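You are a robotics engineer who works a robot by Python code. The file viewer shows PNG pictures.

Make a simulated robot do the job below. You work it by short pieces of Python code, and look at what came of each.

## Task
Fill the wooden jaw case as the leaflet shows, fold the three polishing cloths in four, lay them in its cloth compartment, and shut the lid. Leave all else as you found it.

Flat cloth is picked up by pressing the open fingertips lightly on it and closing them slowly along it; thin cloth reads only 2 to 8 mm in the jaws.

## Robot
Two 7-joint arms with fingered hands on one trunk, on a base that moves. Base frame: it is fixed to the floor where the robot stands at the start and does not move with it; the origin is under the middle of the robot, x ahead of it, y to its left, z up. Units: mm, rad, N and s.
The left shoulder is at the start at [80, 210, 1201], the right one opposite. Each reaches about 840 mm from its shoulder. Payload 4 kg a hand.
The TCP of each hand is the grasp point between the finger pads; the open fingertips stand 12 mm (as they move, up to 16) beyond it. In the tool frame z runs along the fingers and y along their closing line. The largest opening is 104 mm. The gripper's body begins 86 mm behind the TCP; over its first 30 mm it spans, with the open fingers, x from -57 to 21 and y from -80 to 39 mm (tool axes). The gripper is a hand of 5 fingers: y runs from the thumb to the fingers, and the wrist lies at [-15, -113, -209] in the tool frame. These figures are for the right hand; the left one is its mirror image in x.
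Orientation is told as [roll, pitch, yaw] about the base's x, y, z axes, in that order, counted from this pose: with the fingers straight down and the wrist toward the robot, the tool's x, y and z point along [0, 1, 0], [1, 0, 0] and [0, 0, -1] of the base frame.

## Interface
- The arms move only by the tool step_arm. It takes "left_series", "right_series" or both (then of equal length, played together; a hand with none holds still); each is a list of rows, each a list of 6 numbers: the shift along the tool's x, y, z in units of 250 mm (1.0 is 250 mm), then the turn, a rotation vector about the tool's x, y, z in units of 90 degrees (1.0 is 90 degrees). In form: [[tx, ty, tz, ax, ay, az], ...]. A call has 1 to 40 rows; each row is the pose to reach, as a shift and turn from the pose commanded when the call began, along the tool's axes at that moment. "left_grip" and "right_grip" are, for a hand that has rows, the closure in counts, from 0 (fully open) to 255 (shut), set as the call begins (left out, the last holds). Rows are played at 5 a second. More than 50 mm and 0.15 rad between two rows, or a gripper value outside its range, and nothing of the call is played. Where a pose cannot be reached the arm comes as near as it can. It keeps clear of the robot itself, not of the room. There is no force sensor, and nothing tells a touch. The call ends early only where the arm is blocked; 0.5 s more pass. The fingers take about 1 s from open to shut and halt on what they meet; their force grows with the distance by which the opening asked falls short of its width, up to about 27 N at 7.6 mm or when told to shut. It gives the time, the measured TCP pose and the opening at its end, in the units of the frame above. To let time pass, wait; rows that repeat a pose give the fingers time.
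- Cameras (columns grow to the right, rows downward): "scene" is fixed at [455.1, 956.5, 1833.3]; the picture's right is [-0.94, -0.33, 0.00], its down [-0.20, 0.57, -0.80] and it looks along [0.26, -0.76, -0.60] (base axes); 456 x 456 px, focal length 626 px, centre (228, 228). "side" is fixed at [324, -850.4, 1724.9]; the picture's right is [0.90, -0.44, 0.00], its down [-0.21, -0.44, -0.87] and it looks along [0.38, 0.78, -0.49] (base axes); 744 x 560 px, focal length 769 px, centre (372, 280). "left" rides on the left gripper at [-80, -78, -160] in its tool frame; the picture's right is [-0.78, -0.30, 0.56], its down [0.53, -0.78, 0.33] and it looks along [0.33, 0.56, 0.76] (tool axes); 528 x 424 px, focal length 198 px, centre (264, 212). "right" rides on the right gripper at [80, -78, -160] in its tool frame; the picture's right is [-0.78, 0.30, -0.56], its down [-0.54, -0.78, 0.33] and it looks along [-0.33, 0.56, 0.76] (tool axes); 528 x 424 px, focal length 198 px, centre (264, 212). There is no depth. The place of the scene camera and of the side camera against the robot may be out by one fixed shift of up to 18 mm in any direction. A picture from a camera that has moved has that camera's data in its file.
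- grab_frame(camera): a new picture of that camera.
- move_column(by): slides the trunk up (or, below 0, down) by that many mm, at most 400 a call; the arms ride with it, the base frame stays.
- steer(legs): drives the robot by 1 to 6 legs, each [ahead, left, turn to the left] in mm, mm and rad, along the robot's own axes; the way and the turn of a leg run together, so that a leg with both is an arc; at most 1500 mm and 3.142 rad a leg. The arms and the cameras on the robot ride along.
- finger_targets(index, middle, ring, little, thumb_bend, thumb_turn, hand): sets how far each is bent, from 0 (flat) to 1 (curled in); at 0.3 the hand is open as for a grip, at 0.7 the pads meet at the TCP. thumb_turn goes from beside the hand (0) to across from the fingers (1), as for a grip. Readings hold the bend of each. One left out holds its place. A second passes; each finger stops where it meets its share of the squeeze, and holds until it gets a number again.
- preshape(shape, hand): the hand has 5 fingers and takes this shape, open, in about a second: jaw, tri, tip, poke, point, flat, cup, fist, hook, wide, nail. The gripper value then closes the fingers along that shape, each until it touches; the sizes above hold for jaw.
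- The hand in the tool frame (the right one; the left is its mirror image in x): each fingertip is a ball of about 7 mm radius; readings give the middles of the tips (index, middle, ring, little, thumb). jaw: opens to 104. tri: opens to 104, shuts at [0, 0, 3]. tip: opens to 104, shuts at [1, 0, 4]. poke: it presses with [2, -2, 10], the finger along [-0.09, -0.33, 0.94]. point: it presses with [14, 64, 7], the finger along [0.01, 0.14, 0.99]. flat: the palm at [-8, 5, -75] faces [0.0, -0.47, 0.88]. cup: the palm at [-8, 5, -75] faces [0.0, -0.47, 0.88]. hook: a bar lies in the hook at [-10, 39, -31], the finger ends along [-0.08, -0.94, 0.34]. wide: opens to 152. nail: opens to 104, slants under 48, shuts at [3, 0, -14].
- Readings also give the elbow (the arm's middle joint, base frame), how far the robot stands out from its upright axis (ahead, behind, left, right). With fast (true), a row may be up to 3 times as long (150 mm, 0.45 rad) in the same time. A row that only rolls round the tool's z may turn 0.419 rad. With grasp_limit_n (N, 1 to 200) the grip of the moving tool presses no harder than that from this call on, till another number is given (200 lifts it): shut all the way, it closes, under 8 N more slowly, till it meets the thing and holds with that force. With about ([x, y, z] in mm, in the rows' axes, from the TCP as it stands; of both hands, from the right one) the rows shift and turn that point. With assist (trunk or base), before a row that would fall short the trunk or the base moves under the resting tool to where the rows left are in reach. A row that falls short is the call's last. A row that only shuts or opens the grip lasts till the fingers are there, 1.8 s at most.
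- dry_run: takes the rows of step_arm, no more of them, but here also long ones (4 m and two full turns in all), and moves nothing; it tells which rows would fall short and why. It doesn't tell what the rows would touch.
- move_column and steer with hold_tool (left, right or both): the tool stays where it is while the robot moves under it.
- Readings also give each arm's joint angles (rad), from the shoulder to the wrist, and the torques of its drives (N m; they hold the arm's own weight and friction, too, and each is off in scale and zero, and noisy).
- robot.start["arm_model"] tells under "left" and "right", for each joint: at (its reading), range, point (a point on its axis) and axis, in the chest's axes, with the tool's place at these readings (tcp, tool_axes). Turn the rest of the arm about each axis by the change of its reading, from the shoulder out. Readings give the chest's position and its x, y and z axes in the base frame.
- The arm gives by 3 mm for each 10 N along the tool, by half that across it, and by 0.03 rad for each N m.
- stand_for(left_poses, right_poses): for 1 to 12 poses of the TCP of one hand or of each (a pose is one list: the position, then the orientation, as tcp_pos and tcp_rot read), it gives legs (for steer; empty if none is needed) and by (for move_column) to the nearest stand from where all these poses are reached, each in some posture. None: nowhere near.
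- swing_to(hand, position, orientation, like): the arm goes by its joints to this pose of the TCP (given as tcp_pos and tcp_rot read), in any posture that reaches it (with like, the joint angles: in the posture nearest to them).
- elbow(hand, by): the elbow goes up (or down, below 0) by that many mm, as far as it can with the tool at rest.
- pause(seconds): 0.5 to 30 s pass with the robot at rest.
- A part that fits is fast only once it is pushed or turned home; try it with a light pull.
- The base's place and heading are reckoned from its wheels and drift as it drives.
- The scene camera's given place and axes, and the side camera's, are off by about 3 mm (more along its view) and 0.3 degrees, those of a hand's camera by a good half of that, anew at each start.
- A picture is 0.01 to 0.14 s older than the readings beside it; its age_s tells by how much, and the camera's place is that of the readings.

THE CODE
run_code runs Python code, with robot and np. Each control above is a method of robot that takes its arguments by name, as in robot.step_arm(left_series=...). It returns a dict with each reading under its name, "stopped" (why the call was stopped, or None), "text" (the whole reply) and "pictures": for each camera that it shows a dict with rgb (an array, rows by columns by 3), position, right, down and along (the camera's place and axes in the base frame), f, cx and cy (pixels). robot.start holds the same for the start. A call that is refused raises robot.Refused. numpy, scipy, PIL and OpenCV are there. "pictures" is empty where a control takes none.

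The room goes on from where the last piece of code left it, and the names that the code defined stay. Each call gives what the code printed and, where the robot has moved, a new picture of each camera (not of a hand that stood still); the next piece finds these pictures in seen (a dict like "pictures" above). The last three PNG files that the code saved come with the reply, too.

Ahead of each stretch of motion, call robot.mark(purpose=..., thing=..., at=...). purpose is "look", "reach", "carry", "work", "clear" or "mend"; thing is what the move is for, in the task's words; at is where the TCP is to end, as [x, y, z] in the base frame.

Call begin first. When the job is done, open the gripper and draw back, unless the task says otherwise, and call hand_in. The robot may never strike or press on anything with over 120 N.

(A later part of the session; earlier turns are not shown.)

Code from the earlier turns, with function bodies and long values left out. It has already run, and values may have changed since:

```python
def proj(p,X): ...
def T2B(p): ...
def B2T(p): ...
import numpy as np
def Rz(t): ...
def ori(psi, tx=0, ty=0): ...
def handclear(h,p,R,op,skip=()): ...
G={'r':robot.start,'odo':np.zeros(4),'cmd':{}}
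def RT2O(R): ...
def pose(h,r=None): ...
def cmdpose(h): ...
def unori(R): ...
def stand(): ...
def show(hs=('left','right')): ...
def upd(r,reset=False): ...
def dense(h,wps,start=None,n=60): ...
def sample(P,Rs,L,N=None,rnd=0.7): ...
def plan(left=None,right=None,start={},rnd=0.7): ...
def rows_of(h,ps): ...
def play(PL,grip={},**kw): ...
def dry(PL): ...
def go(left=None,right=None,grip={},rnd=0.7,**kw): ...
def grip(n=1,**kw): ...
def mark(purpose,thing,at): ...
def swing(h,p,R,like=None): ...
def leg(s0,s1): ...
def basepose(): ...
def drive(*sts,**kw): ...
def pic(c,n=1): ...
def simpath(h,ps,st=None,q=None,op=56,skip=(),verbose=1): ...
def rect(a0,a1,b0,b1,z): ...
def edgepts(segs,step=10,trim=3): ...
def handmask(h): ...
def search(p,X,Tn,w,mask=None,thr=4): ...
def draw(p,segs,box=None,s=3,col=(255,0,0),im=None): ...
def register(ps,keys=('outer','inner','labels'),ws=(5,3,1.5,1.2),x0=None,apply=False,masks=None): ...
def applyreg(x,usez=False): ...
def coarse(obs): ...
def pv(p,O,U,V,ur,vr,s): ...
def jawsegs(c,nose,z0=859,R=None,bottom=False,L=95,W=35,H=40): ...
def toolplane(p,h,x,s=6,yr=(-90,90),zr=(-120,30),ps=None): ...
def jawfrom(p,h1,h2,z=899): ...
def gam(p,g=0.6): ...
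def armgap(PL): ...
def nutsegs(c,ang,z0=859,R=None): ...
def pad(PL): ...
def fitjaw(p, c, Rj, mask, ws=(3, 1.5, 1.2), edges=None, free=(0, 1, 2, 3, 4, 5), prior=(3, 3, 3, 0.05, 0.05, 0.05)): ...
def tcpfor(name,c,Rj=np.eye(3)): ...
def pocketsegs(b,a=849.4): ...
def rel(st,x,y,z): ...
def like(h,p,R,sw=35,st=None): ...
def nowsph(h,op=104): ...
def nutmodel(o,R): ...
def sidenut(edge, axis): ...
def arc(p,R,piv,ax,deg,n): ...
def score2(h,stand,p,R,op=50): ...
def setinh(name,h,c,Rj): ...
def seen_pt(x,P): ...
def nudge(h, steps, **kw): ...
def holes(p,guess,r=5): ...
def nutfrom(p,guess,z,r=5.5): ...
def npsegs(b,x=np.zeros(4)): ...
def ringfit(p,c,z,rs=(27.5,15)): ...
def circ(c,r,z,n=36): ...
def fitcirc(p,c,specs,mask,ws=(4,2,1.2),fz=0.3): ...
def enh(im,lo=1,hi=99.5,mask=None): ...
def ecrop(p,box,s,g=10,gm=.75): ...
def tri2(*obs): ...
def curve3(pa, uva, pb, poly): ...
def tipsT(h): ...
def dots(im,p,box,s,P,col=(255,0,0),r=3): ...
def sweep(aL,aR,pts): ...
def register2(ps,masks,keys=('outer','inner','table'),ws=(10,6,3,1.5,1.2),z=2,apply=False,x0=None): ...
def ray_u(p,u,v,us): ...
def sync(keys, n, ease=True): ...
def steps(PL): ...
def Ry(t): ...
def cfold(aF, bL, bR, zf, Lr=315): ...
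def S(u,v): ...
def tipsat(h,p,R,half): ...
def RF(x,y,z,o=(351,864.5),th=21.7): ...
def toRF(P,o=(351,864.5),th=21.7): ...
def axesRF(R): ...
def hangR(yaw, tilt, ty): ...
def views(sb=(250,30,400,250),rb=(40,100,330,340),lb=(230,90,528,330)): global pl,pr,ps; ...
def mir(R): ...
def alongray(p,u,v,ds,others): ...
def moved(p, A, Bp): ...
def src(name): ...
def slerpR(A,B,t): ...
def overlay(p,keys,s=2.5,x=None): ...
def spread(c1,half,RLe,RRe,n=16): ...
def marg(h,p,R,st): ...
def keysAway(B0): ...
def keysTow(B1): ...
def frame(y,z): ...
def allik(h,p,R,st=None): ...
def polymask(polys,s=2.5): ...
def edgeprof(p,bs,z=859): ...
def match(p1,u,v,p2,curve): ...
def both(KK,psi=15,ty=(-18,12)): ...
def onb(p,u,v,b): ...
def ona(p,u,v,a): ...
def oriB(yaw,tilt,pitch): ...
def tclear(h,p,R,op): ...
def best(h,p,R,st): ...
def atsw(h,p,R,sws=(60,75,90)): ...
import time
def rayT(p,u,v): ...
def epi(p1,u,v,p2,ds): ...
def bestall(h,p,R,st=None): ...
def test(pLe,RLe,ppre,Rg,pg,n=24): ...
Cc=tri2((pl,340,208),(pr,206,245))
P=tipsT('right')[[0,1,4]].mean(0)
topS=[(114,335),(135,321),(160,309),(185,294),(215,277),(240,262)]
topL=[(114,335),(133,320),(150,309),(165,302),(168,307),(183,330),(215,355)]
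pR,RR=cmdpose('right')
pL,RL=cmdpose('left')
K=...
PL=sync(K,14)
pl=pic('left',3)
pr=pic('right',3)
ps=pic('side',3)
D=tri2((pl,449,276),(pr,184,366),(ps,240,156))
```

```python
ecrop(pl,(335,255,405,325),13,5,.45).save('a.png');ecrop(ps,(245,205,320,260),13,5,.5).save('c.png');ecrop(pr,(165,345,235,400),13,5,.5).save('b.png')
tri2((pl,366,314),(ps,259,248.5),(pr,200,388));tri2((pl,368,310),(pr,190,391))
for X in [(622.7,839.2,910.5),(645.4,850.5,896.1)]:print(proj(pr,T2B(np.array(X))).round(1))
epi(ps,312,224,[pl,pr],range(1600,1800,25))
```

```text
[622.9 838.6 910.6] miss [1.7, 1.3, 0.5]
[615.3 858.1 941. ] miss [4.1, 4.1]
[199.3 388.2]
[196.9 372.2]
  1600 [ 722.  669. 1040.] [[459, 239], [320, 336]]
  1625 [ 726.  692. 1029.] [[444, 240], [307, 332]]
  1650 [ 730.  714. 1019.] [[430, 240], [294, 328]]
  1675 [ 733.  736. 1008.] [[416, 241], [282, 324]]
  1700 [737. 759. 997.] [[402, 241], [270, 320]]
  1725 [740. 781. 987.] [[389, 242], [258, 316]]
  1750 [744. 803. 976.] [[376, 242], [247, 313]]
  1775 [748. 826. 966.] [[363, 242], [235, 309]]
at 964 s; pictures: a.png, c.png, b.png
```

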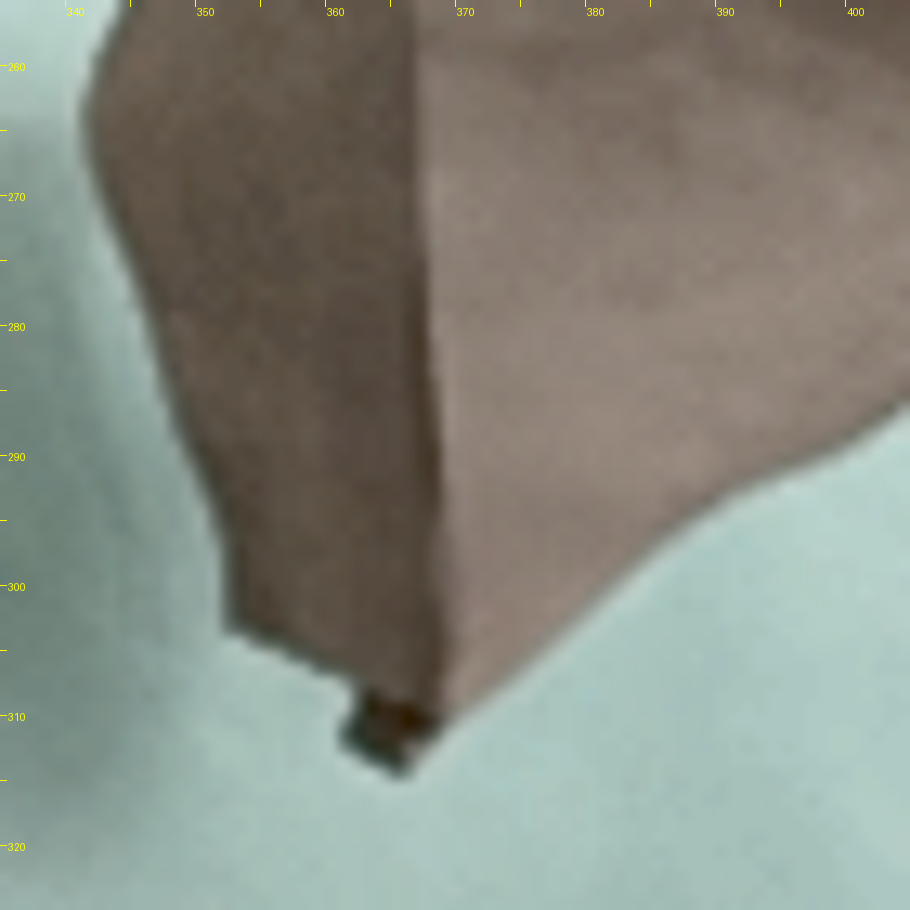

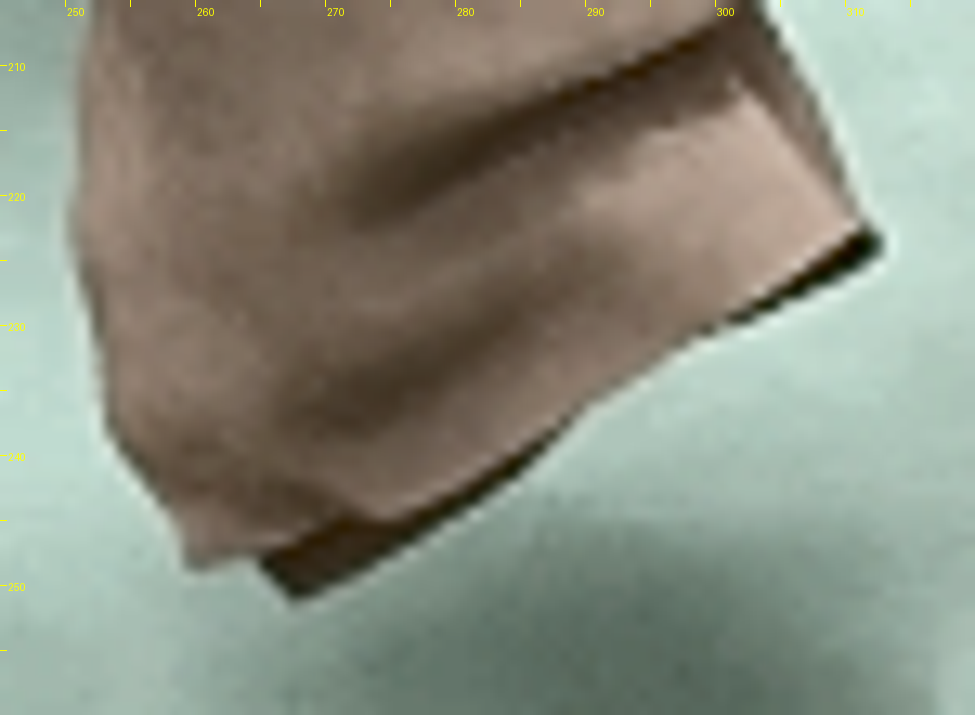

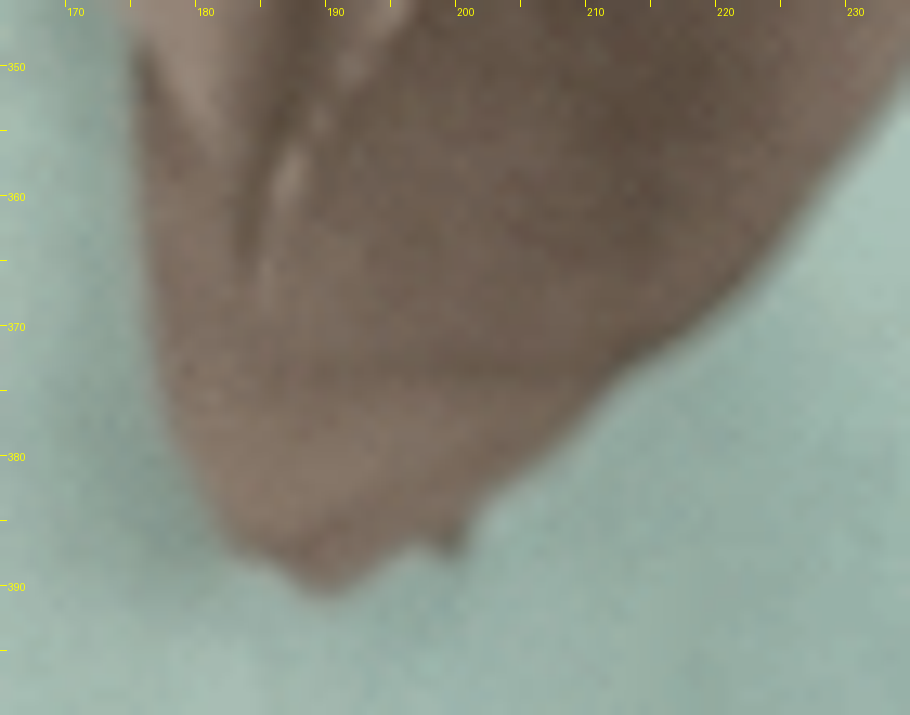

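```python
for dz in[70,100]:
  print('R',dz,[(tx,bestall('right',(690,900,1240+dz),ori(4,tx,14))[:2]) for tx in(-20,-28,-35)])
for psi in[40,55]:
  for tx in[10,25]:
    for ty in[-75,-90]:
      R=ori(psi,tx,ty);p=np.array([650,875,1005.]);print(psi,tx,ty,'y',R[:,1].round(2),'z',R[:,2].round(2),bestall('left',p,R),handclear('left',p,R,55),(p+R@np.array([15,-113,-209.])).round())
for y,z in[((.55,.68,-.48),(.8,-.6,0)),((.55,.68,-.48),(.7,-.7,-.15)),((.5,.78,-.35),(.8,-.6,-.1))]:
    R=frame(y,z);p=np.array([650,875,1005.]);print(unori(R).round(),R[:,2].round(2),bestall('left',p,R),handclear('left',p,R,55),(p+R@np.array([15,-113,-209.])).round())
```

```text
R 70 [(-20, (0.35, 70)), (-28, (0.41, 70)), (-35, (0.45, -10))]
R 100 [(-20, (0.33, 60)), (-28, (0.35, 60)), (-35, (0.42, -10))]
40 10 -75 y [ 0.86  0.5  -0.04] z [ 0.48 -0.84 -0.25] (0.63, 10, array([ 1.23,  0.14, -1.59,  1.94,  0.05, -0.6 ,  1.55])) (103.7, 'table', 11) [ 450.  997. 1049.]
40 10 -90 y [ 0.87  0.5  -0.  ] z [ 0.5  -0.87 -0.  ] (0.38, 20, array([ 1.48,  0.28, -1.96,  1.8 , -0.67, -0.2 ,  2.49])) (86.0, 'table', 22) [448. 999. 990.]
40 25 -75 y [ 0.96  0.27 -0.11] z [ 0.24 -0.94 -0.23] (0.72, 0, array([-0.06,  0.11, -0.  ,  1.85,  0.76, -0.85,  0.79])) (101.1, 'table', 11) [ 489. 1044. 1052.]
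40 25 -90 y [ 0.97  0.26 -0.  ] z [ 0.26 -0.97 -0.  ] (0.67, 50, array([ 1.2 ,  0.66, -1.83,  1.71, -1.82, -0.06, -2.26])) (79.7, 'table', 28) [ 487. 1048.  990.]
55 10 -75 y [ 0.7   0.71 -0.04] z [ 0.68 -0.69 -0.25] (0.63, 10, array([ 0.98,  0.14, -1.58,  1.94, -0.65, -0.81,  2.21])) (103.7, 'table', 11) [ 425.  941. 1049.]
55 10 -90 y [ 0.71  0.71 -0.  ] z [ 0.71 -0.71 -0.  ] (0.3, 90, array([ 0.54,  1.14, -2.2 ,  1.8 , -0.68, -1.45, -2.7 ])) (86.0, 'table', 22) [422. 943. 990.]
55 25 -75 y [ 0.85  0.51 -0.11] z [ 0.47 -0.85 -0.23] (0.62, 10, array([ 1.18,  0.15, -1.53,  1.94,  0.07, -0.63,  1.6 ])) (101.1, 'table', 11) [ 451.  997. 1052.]
55 25 -90 y [ 0.87  0.5  -0.  ] z [ 0.5  -0.87 -0.  ] (0.38, 20, array([ 1.48,  0.28, -1.96,  1.8 , -0.67, -0.2 ,  2.49])) (86.0, 'table', 22) [448. 999. 990.]
[143.  90. -61.] [ 0.8 -0.6  0. ] (0.49, 90, array([ 0.44,  1.24, -2.07,  1.9 , -0.21, -1.51, -2.4 ])) (82.4, 'table', 20) [ 419.  915. 1046.]
[120.  73. -60.] [ 0.7  -0.7  -0.15] (0.57, 10, array([ 0.55,  0.17, -1.12,  1.98, -0.38, -1.02,  2.44])) (92.5, 'table', 11) [ 433.  942. 1078.]
[129.  74. -68.] [ 0.8 -0.6 -0.1] (0.43, 90, array([ 0.42,  1.25, -2.05,  1.91, -0.16, -1.57, -2.57])) (89.9, 'table', 11) [ 419.  910. 1052.]
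at 964 s; pictures: none, as the robot has not moved
```

```python
Rg=frame((.5,.75,-.43),(.8,-.58,-.1));ppre=np.array([612,893,1022.]);pg=np.array([672,880,1018.])
pR,RR=cmdpose('right');pL,RL=cmdpose('left')
RRe=ori(-5,-24,14);pRe=np.array([700,900,1330.])
K={'right':[(pR+(pRe-pR)*t,slerpR(RR,RRe,t)) for t in(0,.45,.85,1)],'left':[(pL,RL),(np.array([600,1030,1068.]),slerpR(RL,Rg,.35)),(np.array([592,955,1040.]),slerpR(RL,Rg,.72)),(ppre,Rg)]}
PL=sync(K,18);steps(PL)
full={'left':PL['left']+[(ppre+(pg-ppre)*t,Rg) for t in(.33,.67,1)],'right':PL['right']+[PL['right'][-1]]*3}
q=simpath('left',full['left'],op=60,verbose=2);simpath('right',PL['right'],op=10);print(armgap(full));dry(full)
```

```text
right max mm 8.7 max rad 0.016
left max mm 17.3 max rad 0.085
0 [ 625. 1080. 1092.] [ 14.  -2. -53.] 30 [ 1.25  0.71 -0.87  1.97  1.16 -1.3   0.8 ] (135.5, 'wall2', 35)
1 [ 621. 1074. 1089.] [ 17.  -1. -55.] 30 [ 1.28  0.68 -0.91  2.01  1.12 -1.27  0.86] (140.6, 'wall2', 35)
2 [ 617. 1067. 1086.] [ 21.   0. -57.] 27 [ 1.28  0.61 -0.91  2.06  1.06 -1.28  0.9 ] (158.0, 'wall2', 35)
3 [ 612. 1059. 1081.] [ 25.   2. -59.] 24 [ 1.29  0.53 -0.93  2.11  0.98 -1.27  0.94] (177.5, 'wall2', 35)
4 [ 607. 1049. 1076.] [ 30.   5. -61.] 21 [ 1.31  0.44 -0.97  2.16  0.9  -1.26  0.99] (190.9, 'table', 11)
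5 [ 602. 1037. 1071.] [ 37.   9. -63.] 15 [ 1.29  0.31 -0.96  2.21  0.79 -1.26  1.02] (182.3, 'table', 11)
6 [ 598. 1024. 1065.] [ 45.  14. -66.] 9 [ 1.3   0.18 -1.01  2.26  0.67 -1.24  1.04] (173.0, 'table', 11)
7 [ 595. 1009. 1059.] [ 54.  21. -67.] 3 [ 1.71  0.05 -1.48  2.3   0.53 -1.19  1.08] (163.4, 'table', 11)
8 [ 592.  993. 1053.] [ 65.  28. -69.] -18 [ 1.5  -0.29 -1.23  2.32  0.38 -1.2   0.9 ] (153.8, 'table', 11)
9 [ 591.  977. 1047.] [ 77.  37. -70.] -30 [ 1.4  -0.48 -1.16  2.32  0.27 -1.1   0.85] (144.7, 'table', 11)
10 [ 591.  961. 1042.] [ 89.  47. -70.] -39 [ 1.31 -0.62 -1.13  2.31  0.18 -0.97  0.87] (136.3, 'table', 11)
11 [ 593.  947. 1037.] [ 99.  54. -69.] -48 [ 1.27 -0.74 -1.13  2.28  0.1  -0.85  0.87] (129.4, 'table', 11)
12 [ 596.  935. 1034.] [107.  60. -69.] -54 [ 1.25 -0.82 -1.13  2.25  0.04 -0.75  0.9 ] (123.7, 'table', 11)
13 [ 599.  924. 1030.] [115.  65. -68.] -60 [ 1.24 -0.9  -1.15  2.21 -0.01 -0.66  0.92] (118.9, 'table', 11)
14 [ 603.  914. 1028.] [120.  69. -67.] -63 [ 1.23 -0.94 -1.16  2.18 -0.09 -0.58  0.99] (114.9, 'table', 11)
15 [ 606.  906. 1025.] [125.  72. -66.] -66 [ 1.23 -0.97 -1.18  2.14 -0.15 -0.51  1.05] (111.5, 'table', 11)
16 [ 609.  899. 1023.] [129.  75. -65.] -69 [ 1.24 -1.01 -1.18  2.11 -0.2  -0.46  1.09] (108.8, 'table', 11)
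17 [ 612.  893. 1022.] [132.  77. -64.] -72 [ 1.25 -1.05 -1.19  2.08 -0.22 -0.41  1.1 ] (106.6, 'table', 11)
18 [ 632.  889. 1021.] [132.  77. -64.] -69 [ 1.32 -1.01 -1.25  2.02 -0.29 -0.43  1.18] (105.3, 'table', 11)
19 [ 652.  884. 1019.] [132.  77. -64.] -69 [ 1.41 -1.01 -1.3   1.95 -0.3  -0.43  1.17] (104.0, 'table', 11)
20 [ 672.  880. 1018.] [132.  77. -64.] -69 [ 1.49 -1.02 -1.35  1.89 -0.31 -0.43  1.16] (102.6, 'table', 11)
left rows 21 clear (102.6, 'table', 11, 20) margin (0.1, 2, 17) end sw -69 [ 1.49 -1.02 -1.35  1.89 -0.31 -0.43  1.16]
right rows 18 clear (229.8, 'table', 35, 0) margin (0.18, 6, 10) end sw 39 [-0.25  1.61 -0.56  1.29  0.15 -1.82  0.87]
[204, 204, 204, 205, 208, 211, 216, 222, 230, 235, 226, 219, 210, 202, 195, 179, 164, 149, 134, 118, 106]
['every row is in reach']
at 968 s; pictures: scene, side
```

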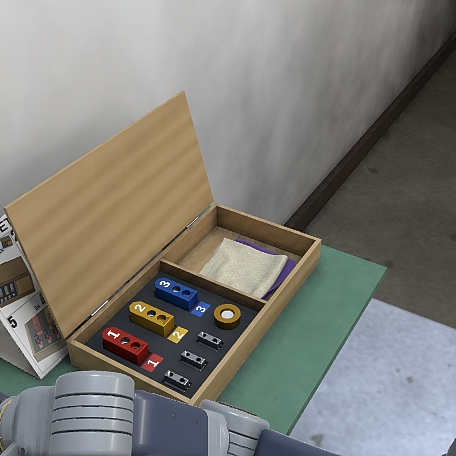

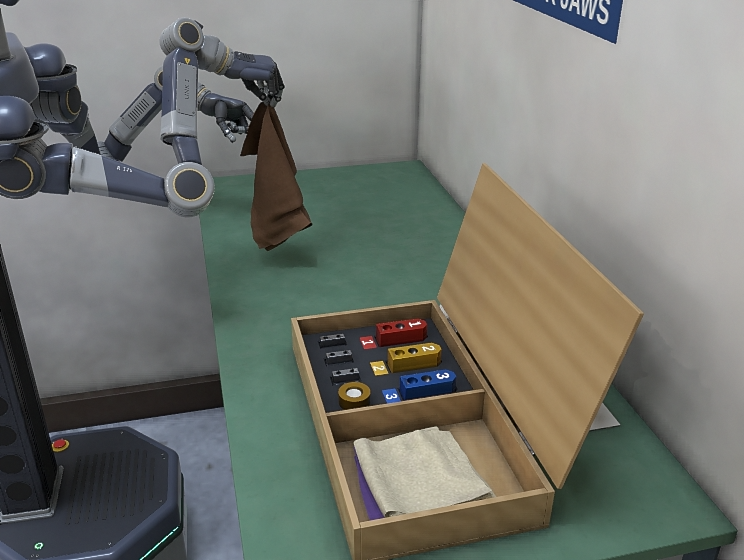

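```python
mark('reach','brown cloth corners',ppre)
play(PL,{'left':115});show()
time.sleep(3.4)
pl=pic('left',1);time.sleep(1)
pl=pic('left',3);pr=pic('right',3);ps=pic('side',3)
ecrop(pl,(200,100,400,320),5,10,.55).save('a.png');ecrop(pr,(130,230,300,410),5,10,.6).save('b.png');ecrop(ps,(210,120,340,240),8,10,.6).save('c.png')
```

```text
left joints allow a turn about the tool's z of: [0.349, -1.222] | right joints allow a turn about the tool's z of: [0.524, -2.094]
t 974.1 stopped None stand [ 119.   861.4   -2.  1222.4]
left [ 611.2  893.3 1020.6] [131.6  76.1 -63.7] open 56.1 tri q [0.986, -0.407, -1.389, 2.08, -0.752, -0.775, 2.183] elb [115. 980. 946.]
right [ 699.5  898.6 1330.8] [ -4.8 -24.   14. ] open 0.0 tri q [-0.178, 1.658, -0.654, 1.293, 0.279, -1.808, 0.946] elb [ 486.  683. 1236.]
at 983 s; pictures: scene, right, left, side, a.png, b.png, c.png
```

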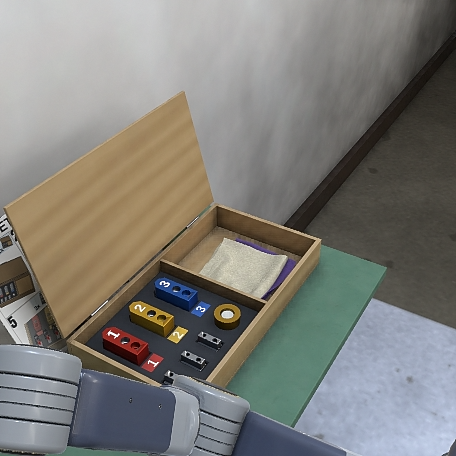

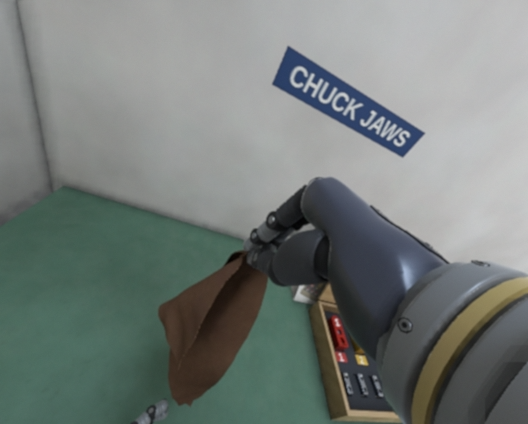

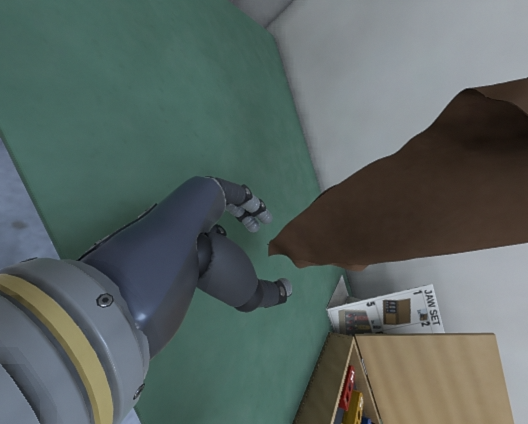

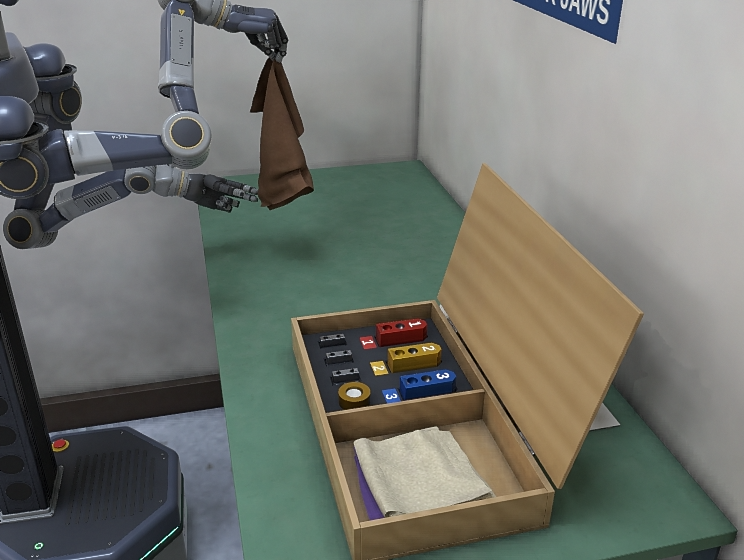

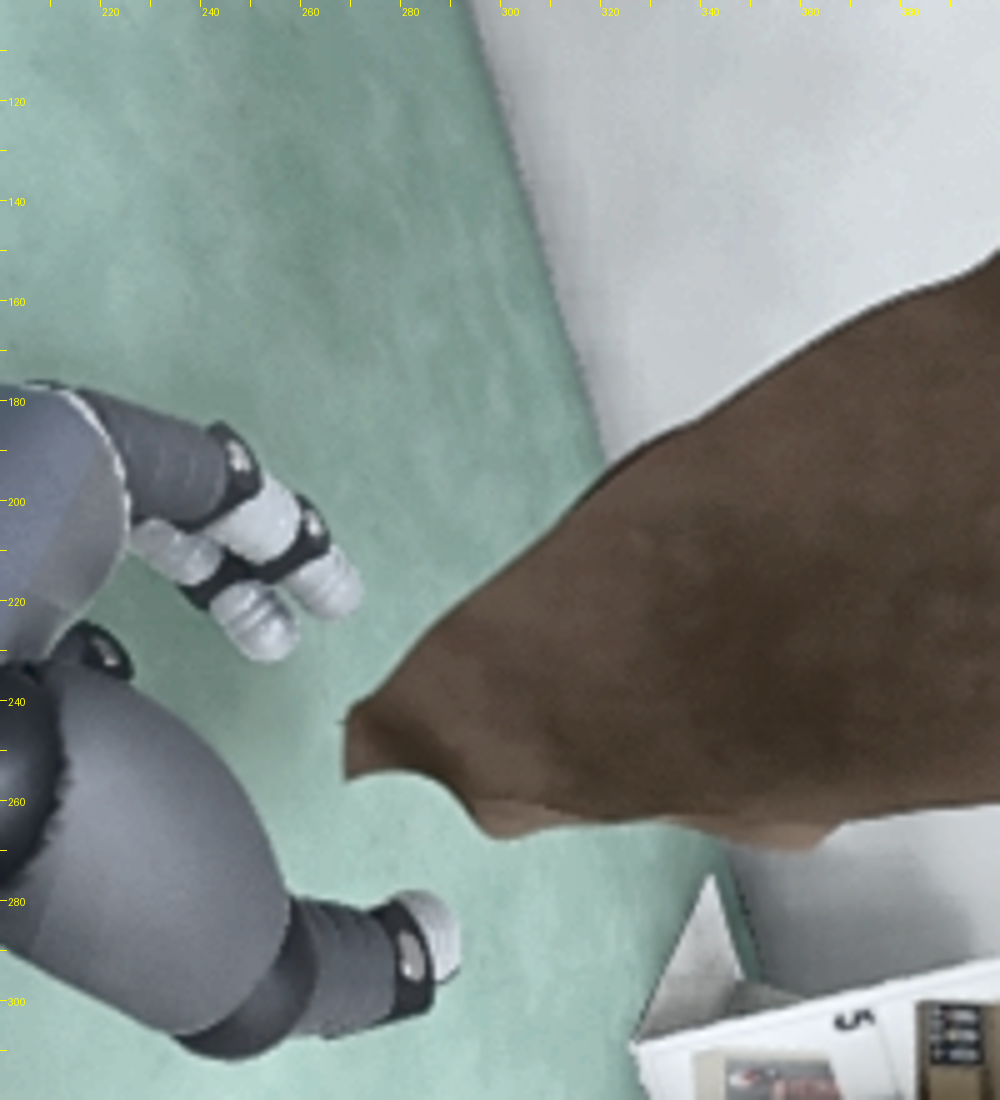

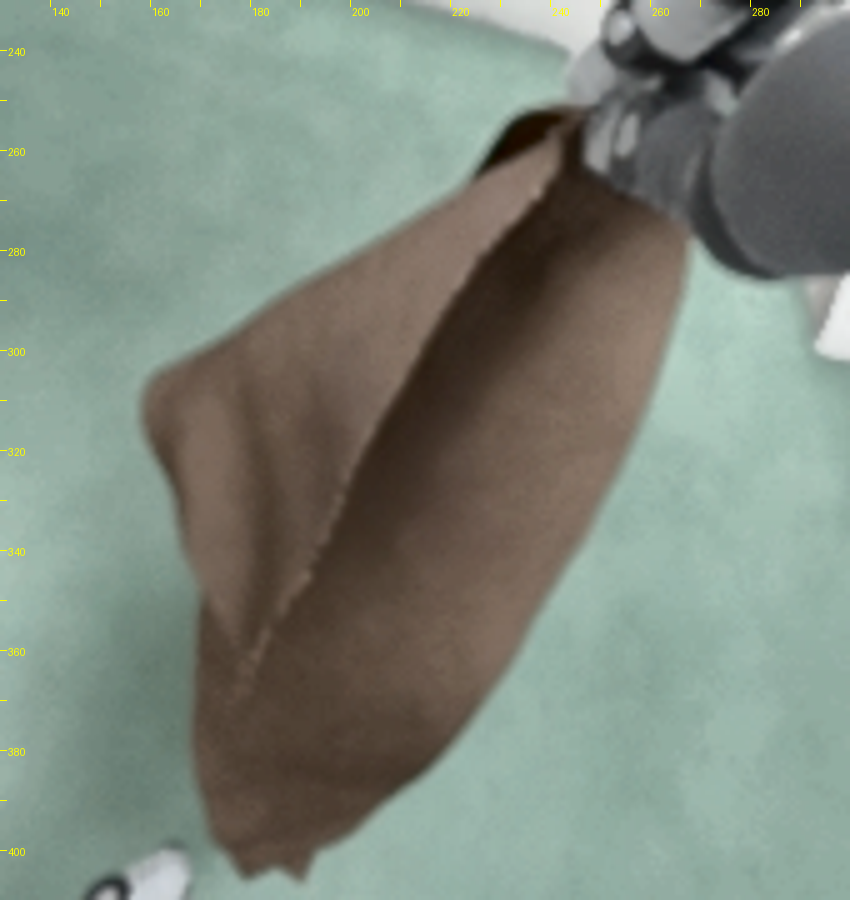

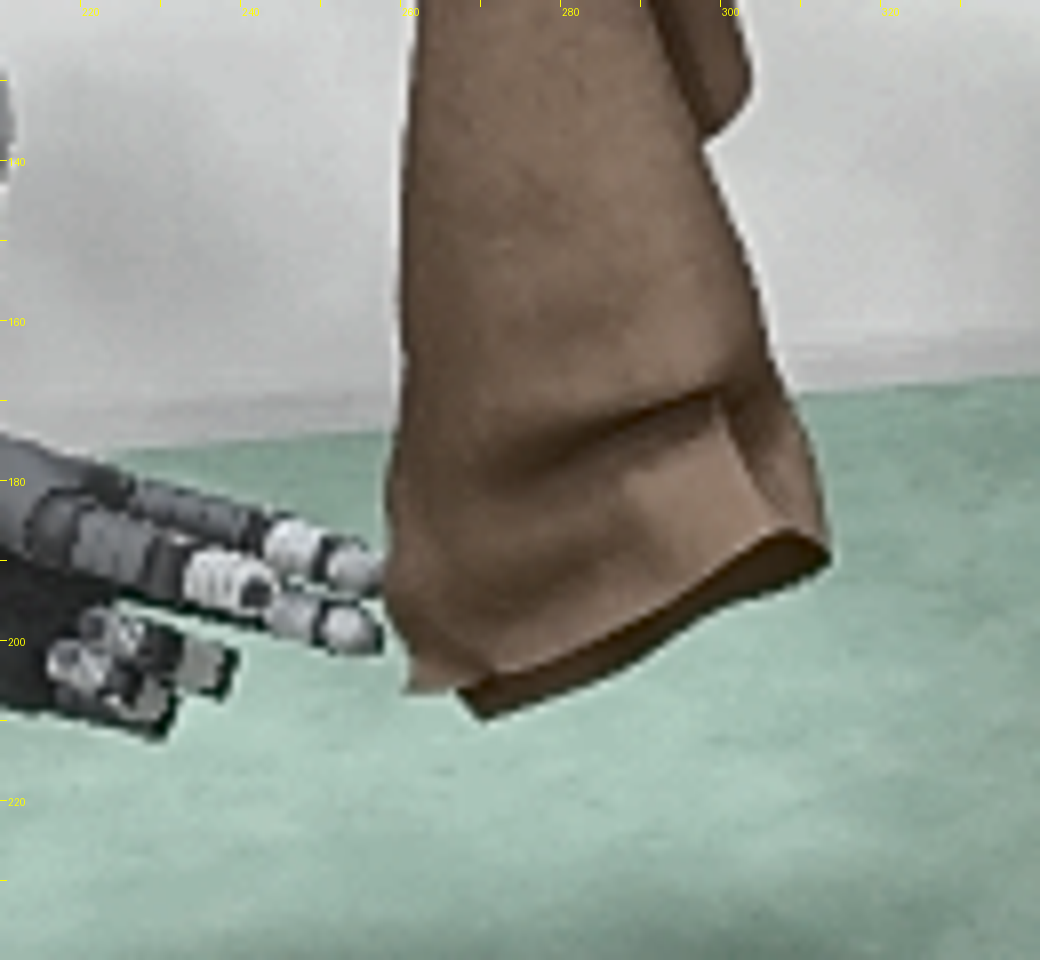

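```python
A=tri2((pl,269,256),(pr,190,406.5),(ps,260.5,206.5));A2=tri2((pl,269,256),(pr,190,406.5));B=tri2((pl,267.5,244.5),(ps,270.5,210));print(proj(pr,T2B(B)))
tri2((pl,274,239),(pr,179,405.5))
for uv in[(290,222),(310,206),(325,191)]:print('long',match(pl,*uv,pr,[(179,405.5),(172,396),(169,380),(169,360),(170,350)]))
for uv in[(280,254),(290,258),(300,268)]:print('short top',match(pl,*uv,ps,[(260.5,206.5),(267,206),(272,204),(280,202),(290,196),(300,190),(308,186)]))
tp=tipsT('left');print(tp.round());print(proj(ps,T2B(tp)).round(1),proj(pr,T2B(tp)).round(1))
print(tri2((pl,362,270),(ps,299,169)))
```

```text
[637.4 874.  999.9] miss [0.9, 0.8, 0.4]
[637.2 873.9 999.7] miss [0.8, 0.8]
[659.7 879.2 985.6] miss [1.4, 1.4]
[189.07  390.634]
[ 635.3  894.1 1016.1] miss [0.9, 0.9]
long [array([ 639.,  908., 1040.])]
long [array([ 645.,  918., 1063.])]
long [array([ 657.,  927., 1076.])]
short top [array([ 653.,  867., 1003.])]
short top [array([ 661.,  858., 1010.])]
short top [array([ 663.,  843., 1017.])]
[[ 634.  920. 1013.]
 [ 628.  916.  997.]
 [ 555.  912. 1007.]
 [ 546.  913.  999.]
 [ 597.  864. 1035.]]
[[256.3 193.9]
 [254.4 201. ]
 [222.5 200.7]
 [218.8 204.2]
 [241.6 195.8]] [[161.6 406.2]
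 [161.6 413.5]
 [143.1 495.2]
 [139.1 507.8]
 [195.6 442.1]]
[ 716.   818.6 1087.9] miss [17.1, 17.1]
[ 716.016  818.604 1087.882]
at 983 s; pictures: none, as the robot has not moved
```

```python
Rg=frame((.62,.52,-.59),(.66,-.75,.0));pg=np.array([662,881,1018.])
p0,R0=cmdpose('left')
PL=sync({'left':[(p0,R0),(np.array([637,890,1018.]),slerpR(R0,Rg,.7)),(pg,Rg)]},8);steps(PL);print(bestall('left',pg,Rg),armgap({'left':PL['left'],'right':[cmdpose('right')]}));dry(PL)
mark('reach','brown cloth corners',pg)
play(PL);show(['left'])
time.sleep(1)
pl=pic('left',3);pr=pic('right',3);ps=pic('side',3)
ecrop(pl,(200,160,360,320),6,10,.55).save('a.png');ecrop(pr,(130,330,250,424),8,10,.6).save('b.png');ecrop(ps,(225,160,325,230),10,10,.6).save('c.png')
tp=tipsT('left');print(tp.round())
```

```text
left max mm 8.0 max rad 0.064
(0.6, 10, array([ 0.75,  0.16, -1.19,  1.96, -0.13, -0.84,  2.39])) [192, 200, 206, 213, 213, 212, 212, 212]
['every row is in reach']
left joints allow a turn about the tool's z of: [0.698, -0.524]
t 989.4 stopped None stand [ 119.4  861.3   -2.  1222.4]
left [ 661.1  880.6 1018.8] [131.2  90.  -53.8] open 56.1 tri q [1.592, -0.243, -1.798, 1.965, -0.044, -0.813, 1.887] elb [ 184. 1001.  930.]
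[[ 689.  900. 1005.]
 [ 681.  894.  991.]
 [ 609.  908. 1003.]
 [ 600.  909.  995.]
 [ 642.  859. 1039.]]
at 994 s; pictures: scene, left, side, a.png, b.png, c.png
```

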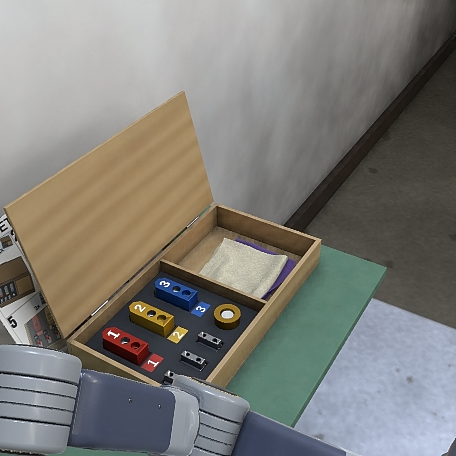

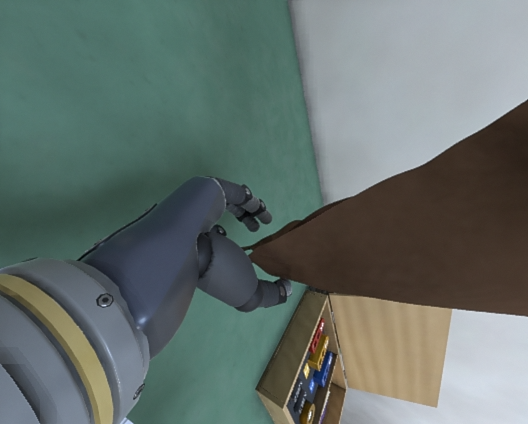

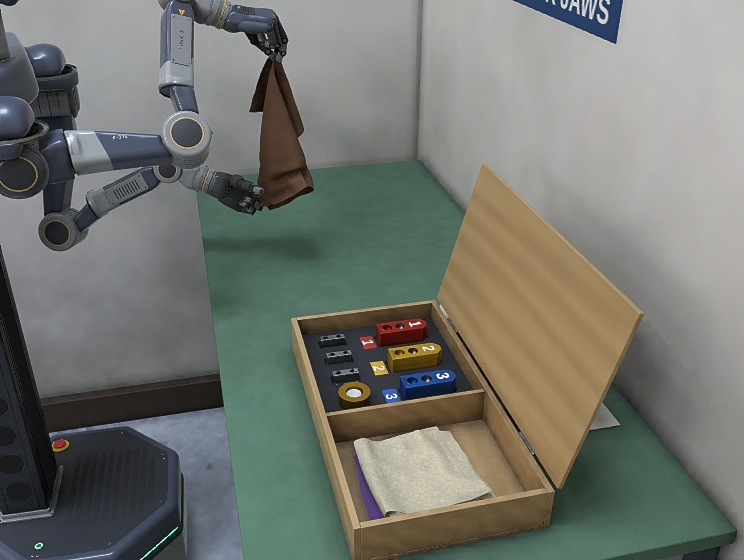

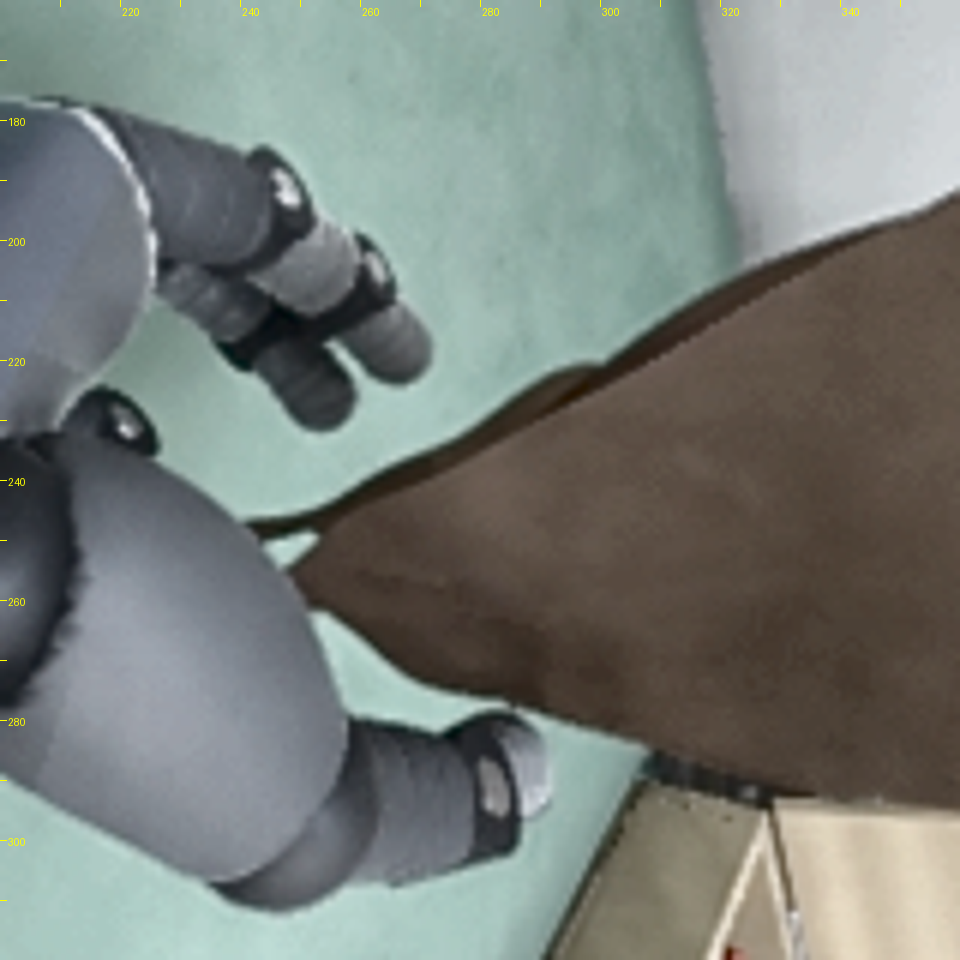

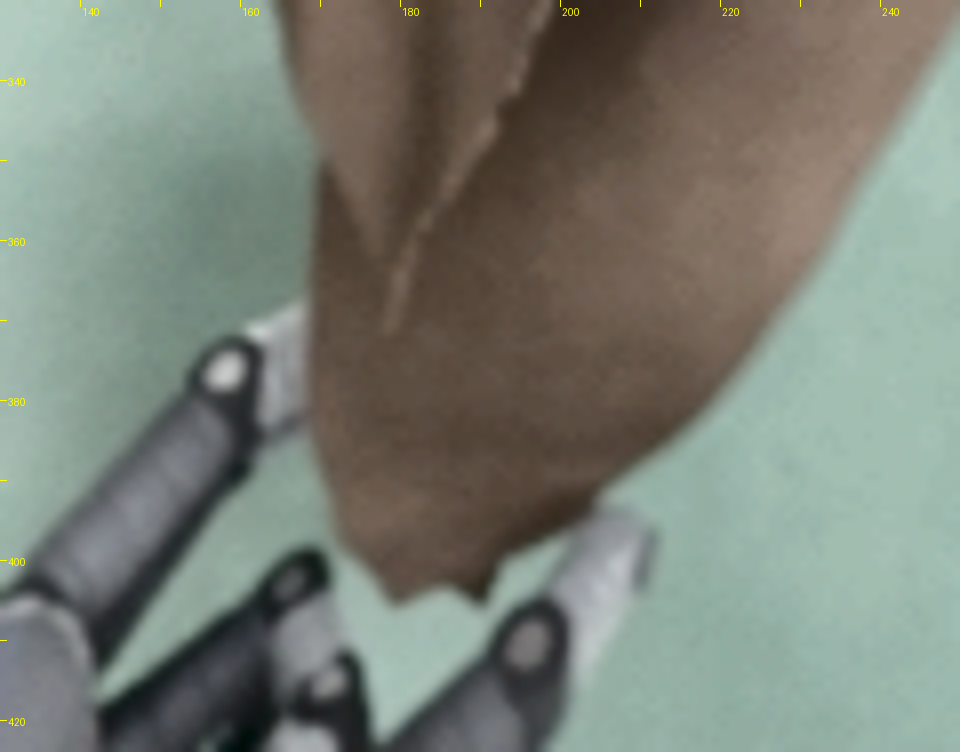

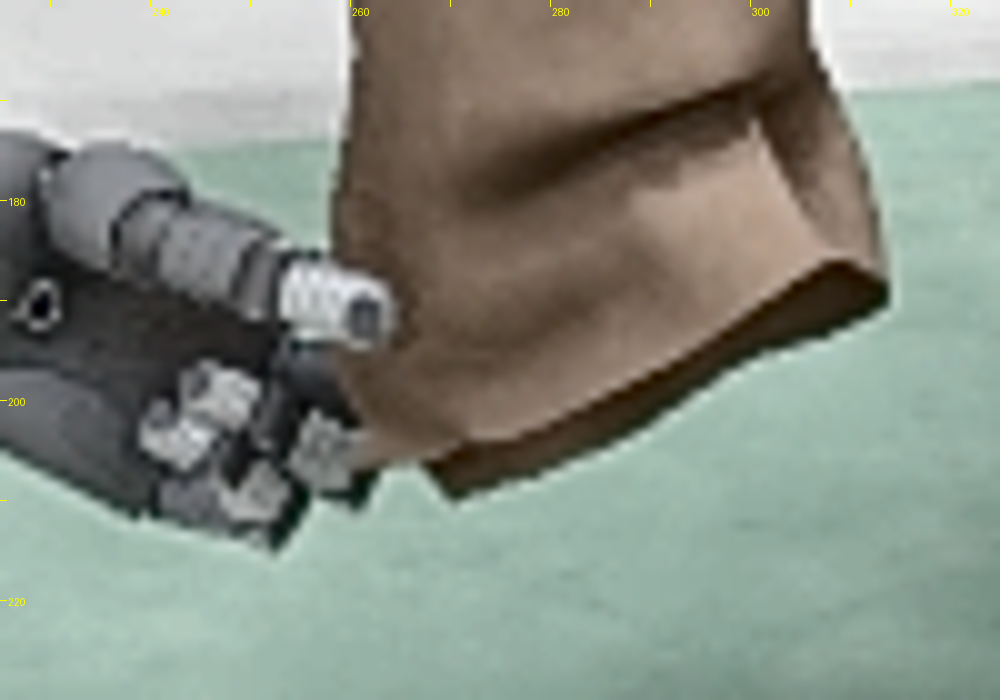

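```python
def camat(h,p,R,ref):
    # camera of hand h for TCP pose p,R (T frame), using the mounting seen in picture ref taken at the present pose
    p1,R1=pose(h);o,_=rayT(ref,264,212);ax=np.stack([B2T(np.array(ref['position'])+100*np.array(ref[k]))-B2T(np.array(ref['position'])) for k in('right','down','along')],1)/100
    o2=p+R@R1.T@(o-p1);a2=R@R1.T@ax;q=dict(ref);q['position']=T2B(o2)
    for i,k in enumerate(('right','down','along')):q[k]=(T2B(o2+100*a2[:,i])-T2B(o2))/100
    return q
Rz9=Rz(np.radians(-8.7));sh=lambda X:np.array([699.5,898.6,1330.8])+Rz9@(np.array(X)-np.array([677,879.2,1241.]))
pold=camat('left',sh([626.9,1085,1096.6]),Rz9@ori(12,-3.2,-51.8),pl)
print(proj(pold,T2B(B)).round(1),proj(pold,T2B(A)).round(1))
p1,R1=pose('left')
for uv in[(352,303),(351.5,295),(348,285),(345,275),(341.5,263)]:
    m=match(pold,*uv,pl,[(232,250),(241,247),(252,245),(265,238),(277,232),(290,223),(297,220),(310,213),(325,205),(350,195)]);print(uv,m,[(R1.T@(x-p1)).round() for x in m if isinstance(x,np.ndarray)])
for X in[A,B,(635,894,1016),(639,908,1040),(653,867,1003),(661,858,1010)]:print((R1.T@(np.array(X)-p1)).round())
print(G['r']['left_fingertips'])
```

```text
[351.5 305.6] [363.7 315.2]
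(352, 303) [array([663., 882., 994.])] [array([19., 17.,  0.])]
(351.5, 295) [array([ 675.,  882., 1003.])] [array([ 6., 19.,  8.])]
(348, 285) [array([699., 867., 989.])] [array([13., 33., 35.])]
(345, 275) [array([725., 853., 978.])] [array([15., 48., 63.])]
(341.5, 263) [array([756., 841., 973.])] [array([10., 64., 92.])]
[ 28.  -7. -11.]
[28. 18.  0.]
[  9.  -7. -27.]
[-18. -11. -35.]
[22. -3.  5.]
[16. -7. 17.]
[[-8.3, 35.1, 3.8], [8.7, 35.6, 3.2], [25.3, -7.2, -54.9], [35.4, -8.2, -61.4], [0.6, -35.7, 3.8]]
at 994 s; pictures: none, as the robot has not moved
```

```python
for uv in[(352,301),(351.5,295),(348,285),(345,275),(341.5,263)]:
    m=match(pold,*uv,ps,[(270.5,210),(280,207),(290,202),(300,195),(313,190)]);print(uv,m,[(R1.T@(x-p1)).round() for x in m if isinstance(x,np.ndarray)])
for uv in[(357,305),(362,307.5)]:
    m=match(pold,*uv,pl,[(232,250),(241,247),(252,245),(265,238),(277,232),(290,223)]);print('long',uv,m,[(R1.T@(x-p1)).round() for x in m if isinstance(x,np.ndarray)])
```

```text
(352, 301) [array([667., 876., 989.])] [array([23., 19.,  7.])]
(351.5, 295) [array([677., 874., 993.])] [array([16., 21., 15.])]
(348, 285) [array([696., 876., 999.])] [array([ 2., 30., 26.])]
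(345, 275) [array([ 714.,  878., 1007.])] [array([-13.,  38.,  37.])]
(341.5, 263) [array([ 737.,  882., 1018.])] [array([-34.,  47.,  49.])]
long (357, 305) [array([ 650.,  906., 1032.])] [array([-16.,  -1., -26.])]
long (362, 307.5) ('min', np.float64(0.9), array([ 640.,  928., 1065.])) [array([-46., -15., -50.])]
at 994 s; pictures: none, as the robot has not moved
```

```python
p0,R0=cmdpose('left');p1=p0+R0@np.array([-1,3,-1.])
mark('reach','brown cloth corners',p1)
play({'left':[(p0+(p1-p0)*t,R0) for t in(.3,.6,.85,1,1,1,1)]},{'left':255},grasp_limit_n=200);show(['left'])
time.sleep(1)
pl=pic('left',3);pr=pic('right',3);ps=pic('side',3)
ecrop(pl,(220,190,340,310),8,10,.5).save('a.png');ecrop(pr,(130,330,250,424),8,10,.6).save('b.png');ecrop(ps,(225,160,325,230),10,10,.6).save('c.png')
```

```text
left joints allow a turn about the tool's z of: [0.698, -0.524]
t 997.8 stopped None stand [ 119.3  861.5   -2.  1222.4]
left [ 661.8  883.4 1017.6] [131.3  89.9 -54. ] open 0.0 tri q [1.599, -0.239, -1.798, 1.965, -0.035, -0.813, 1.88] elb [ 186. 1002.  927.]
at 1003 s; pictures: scene, left, side, a.png, b.png, c.png
```

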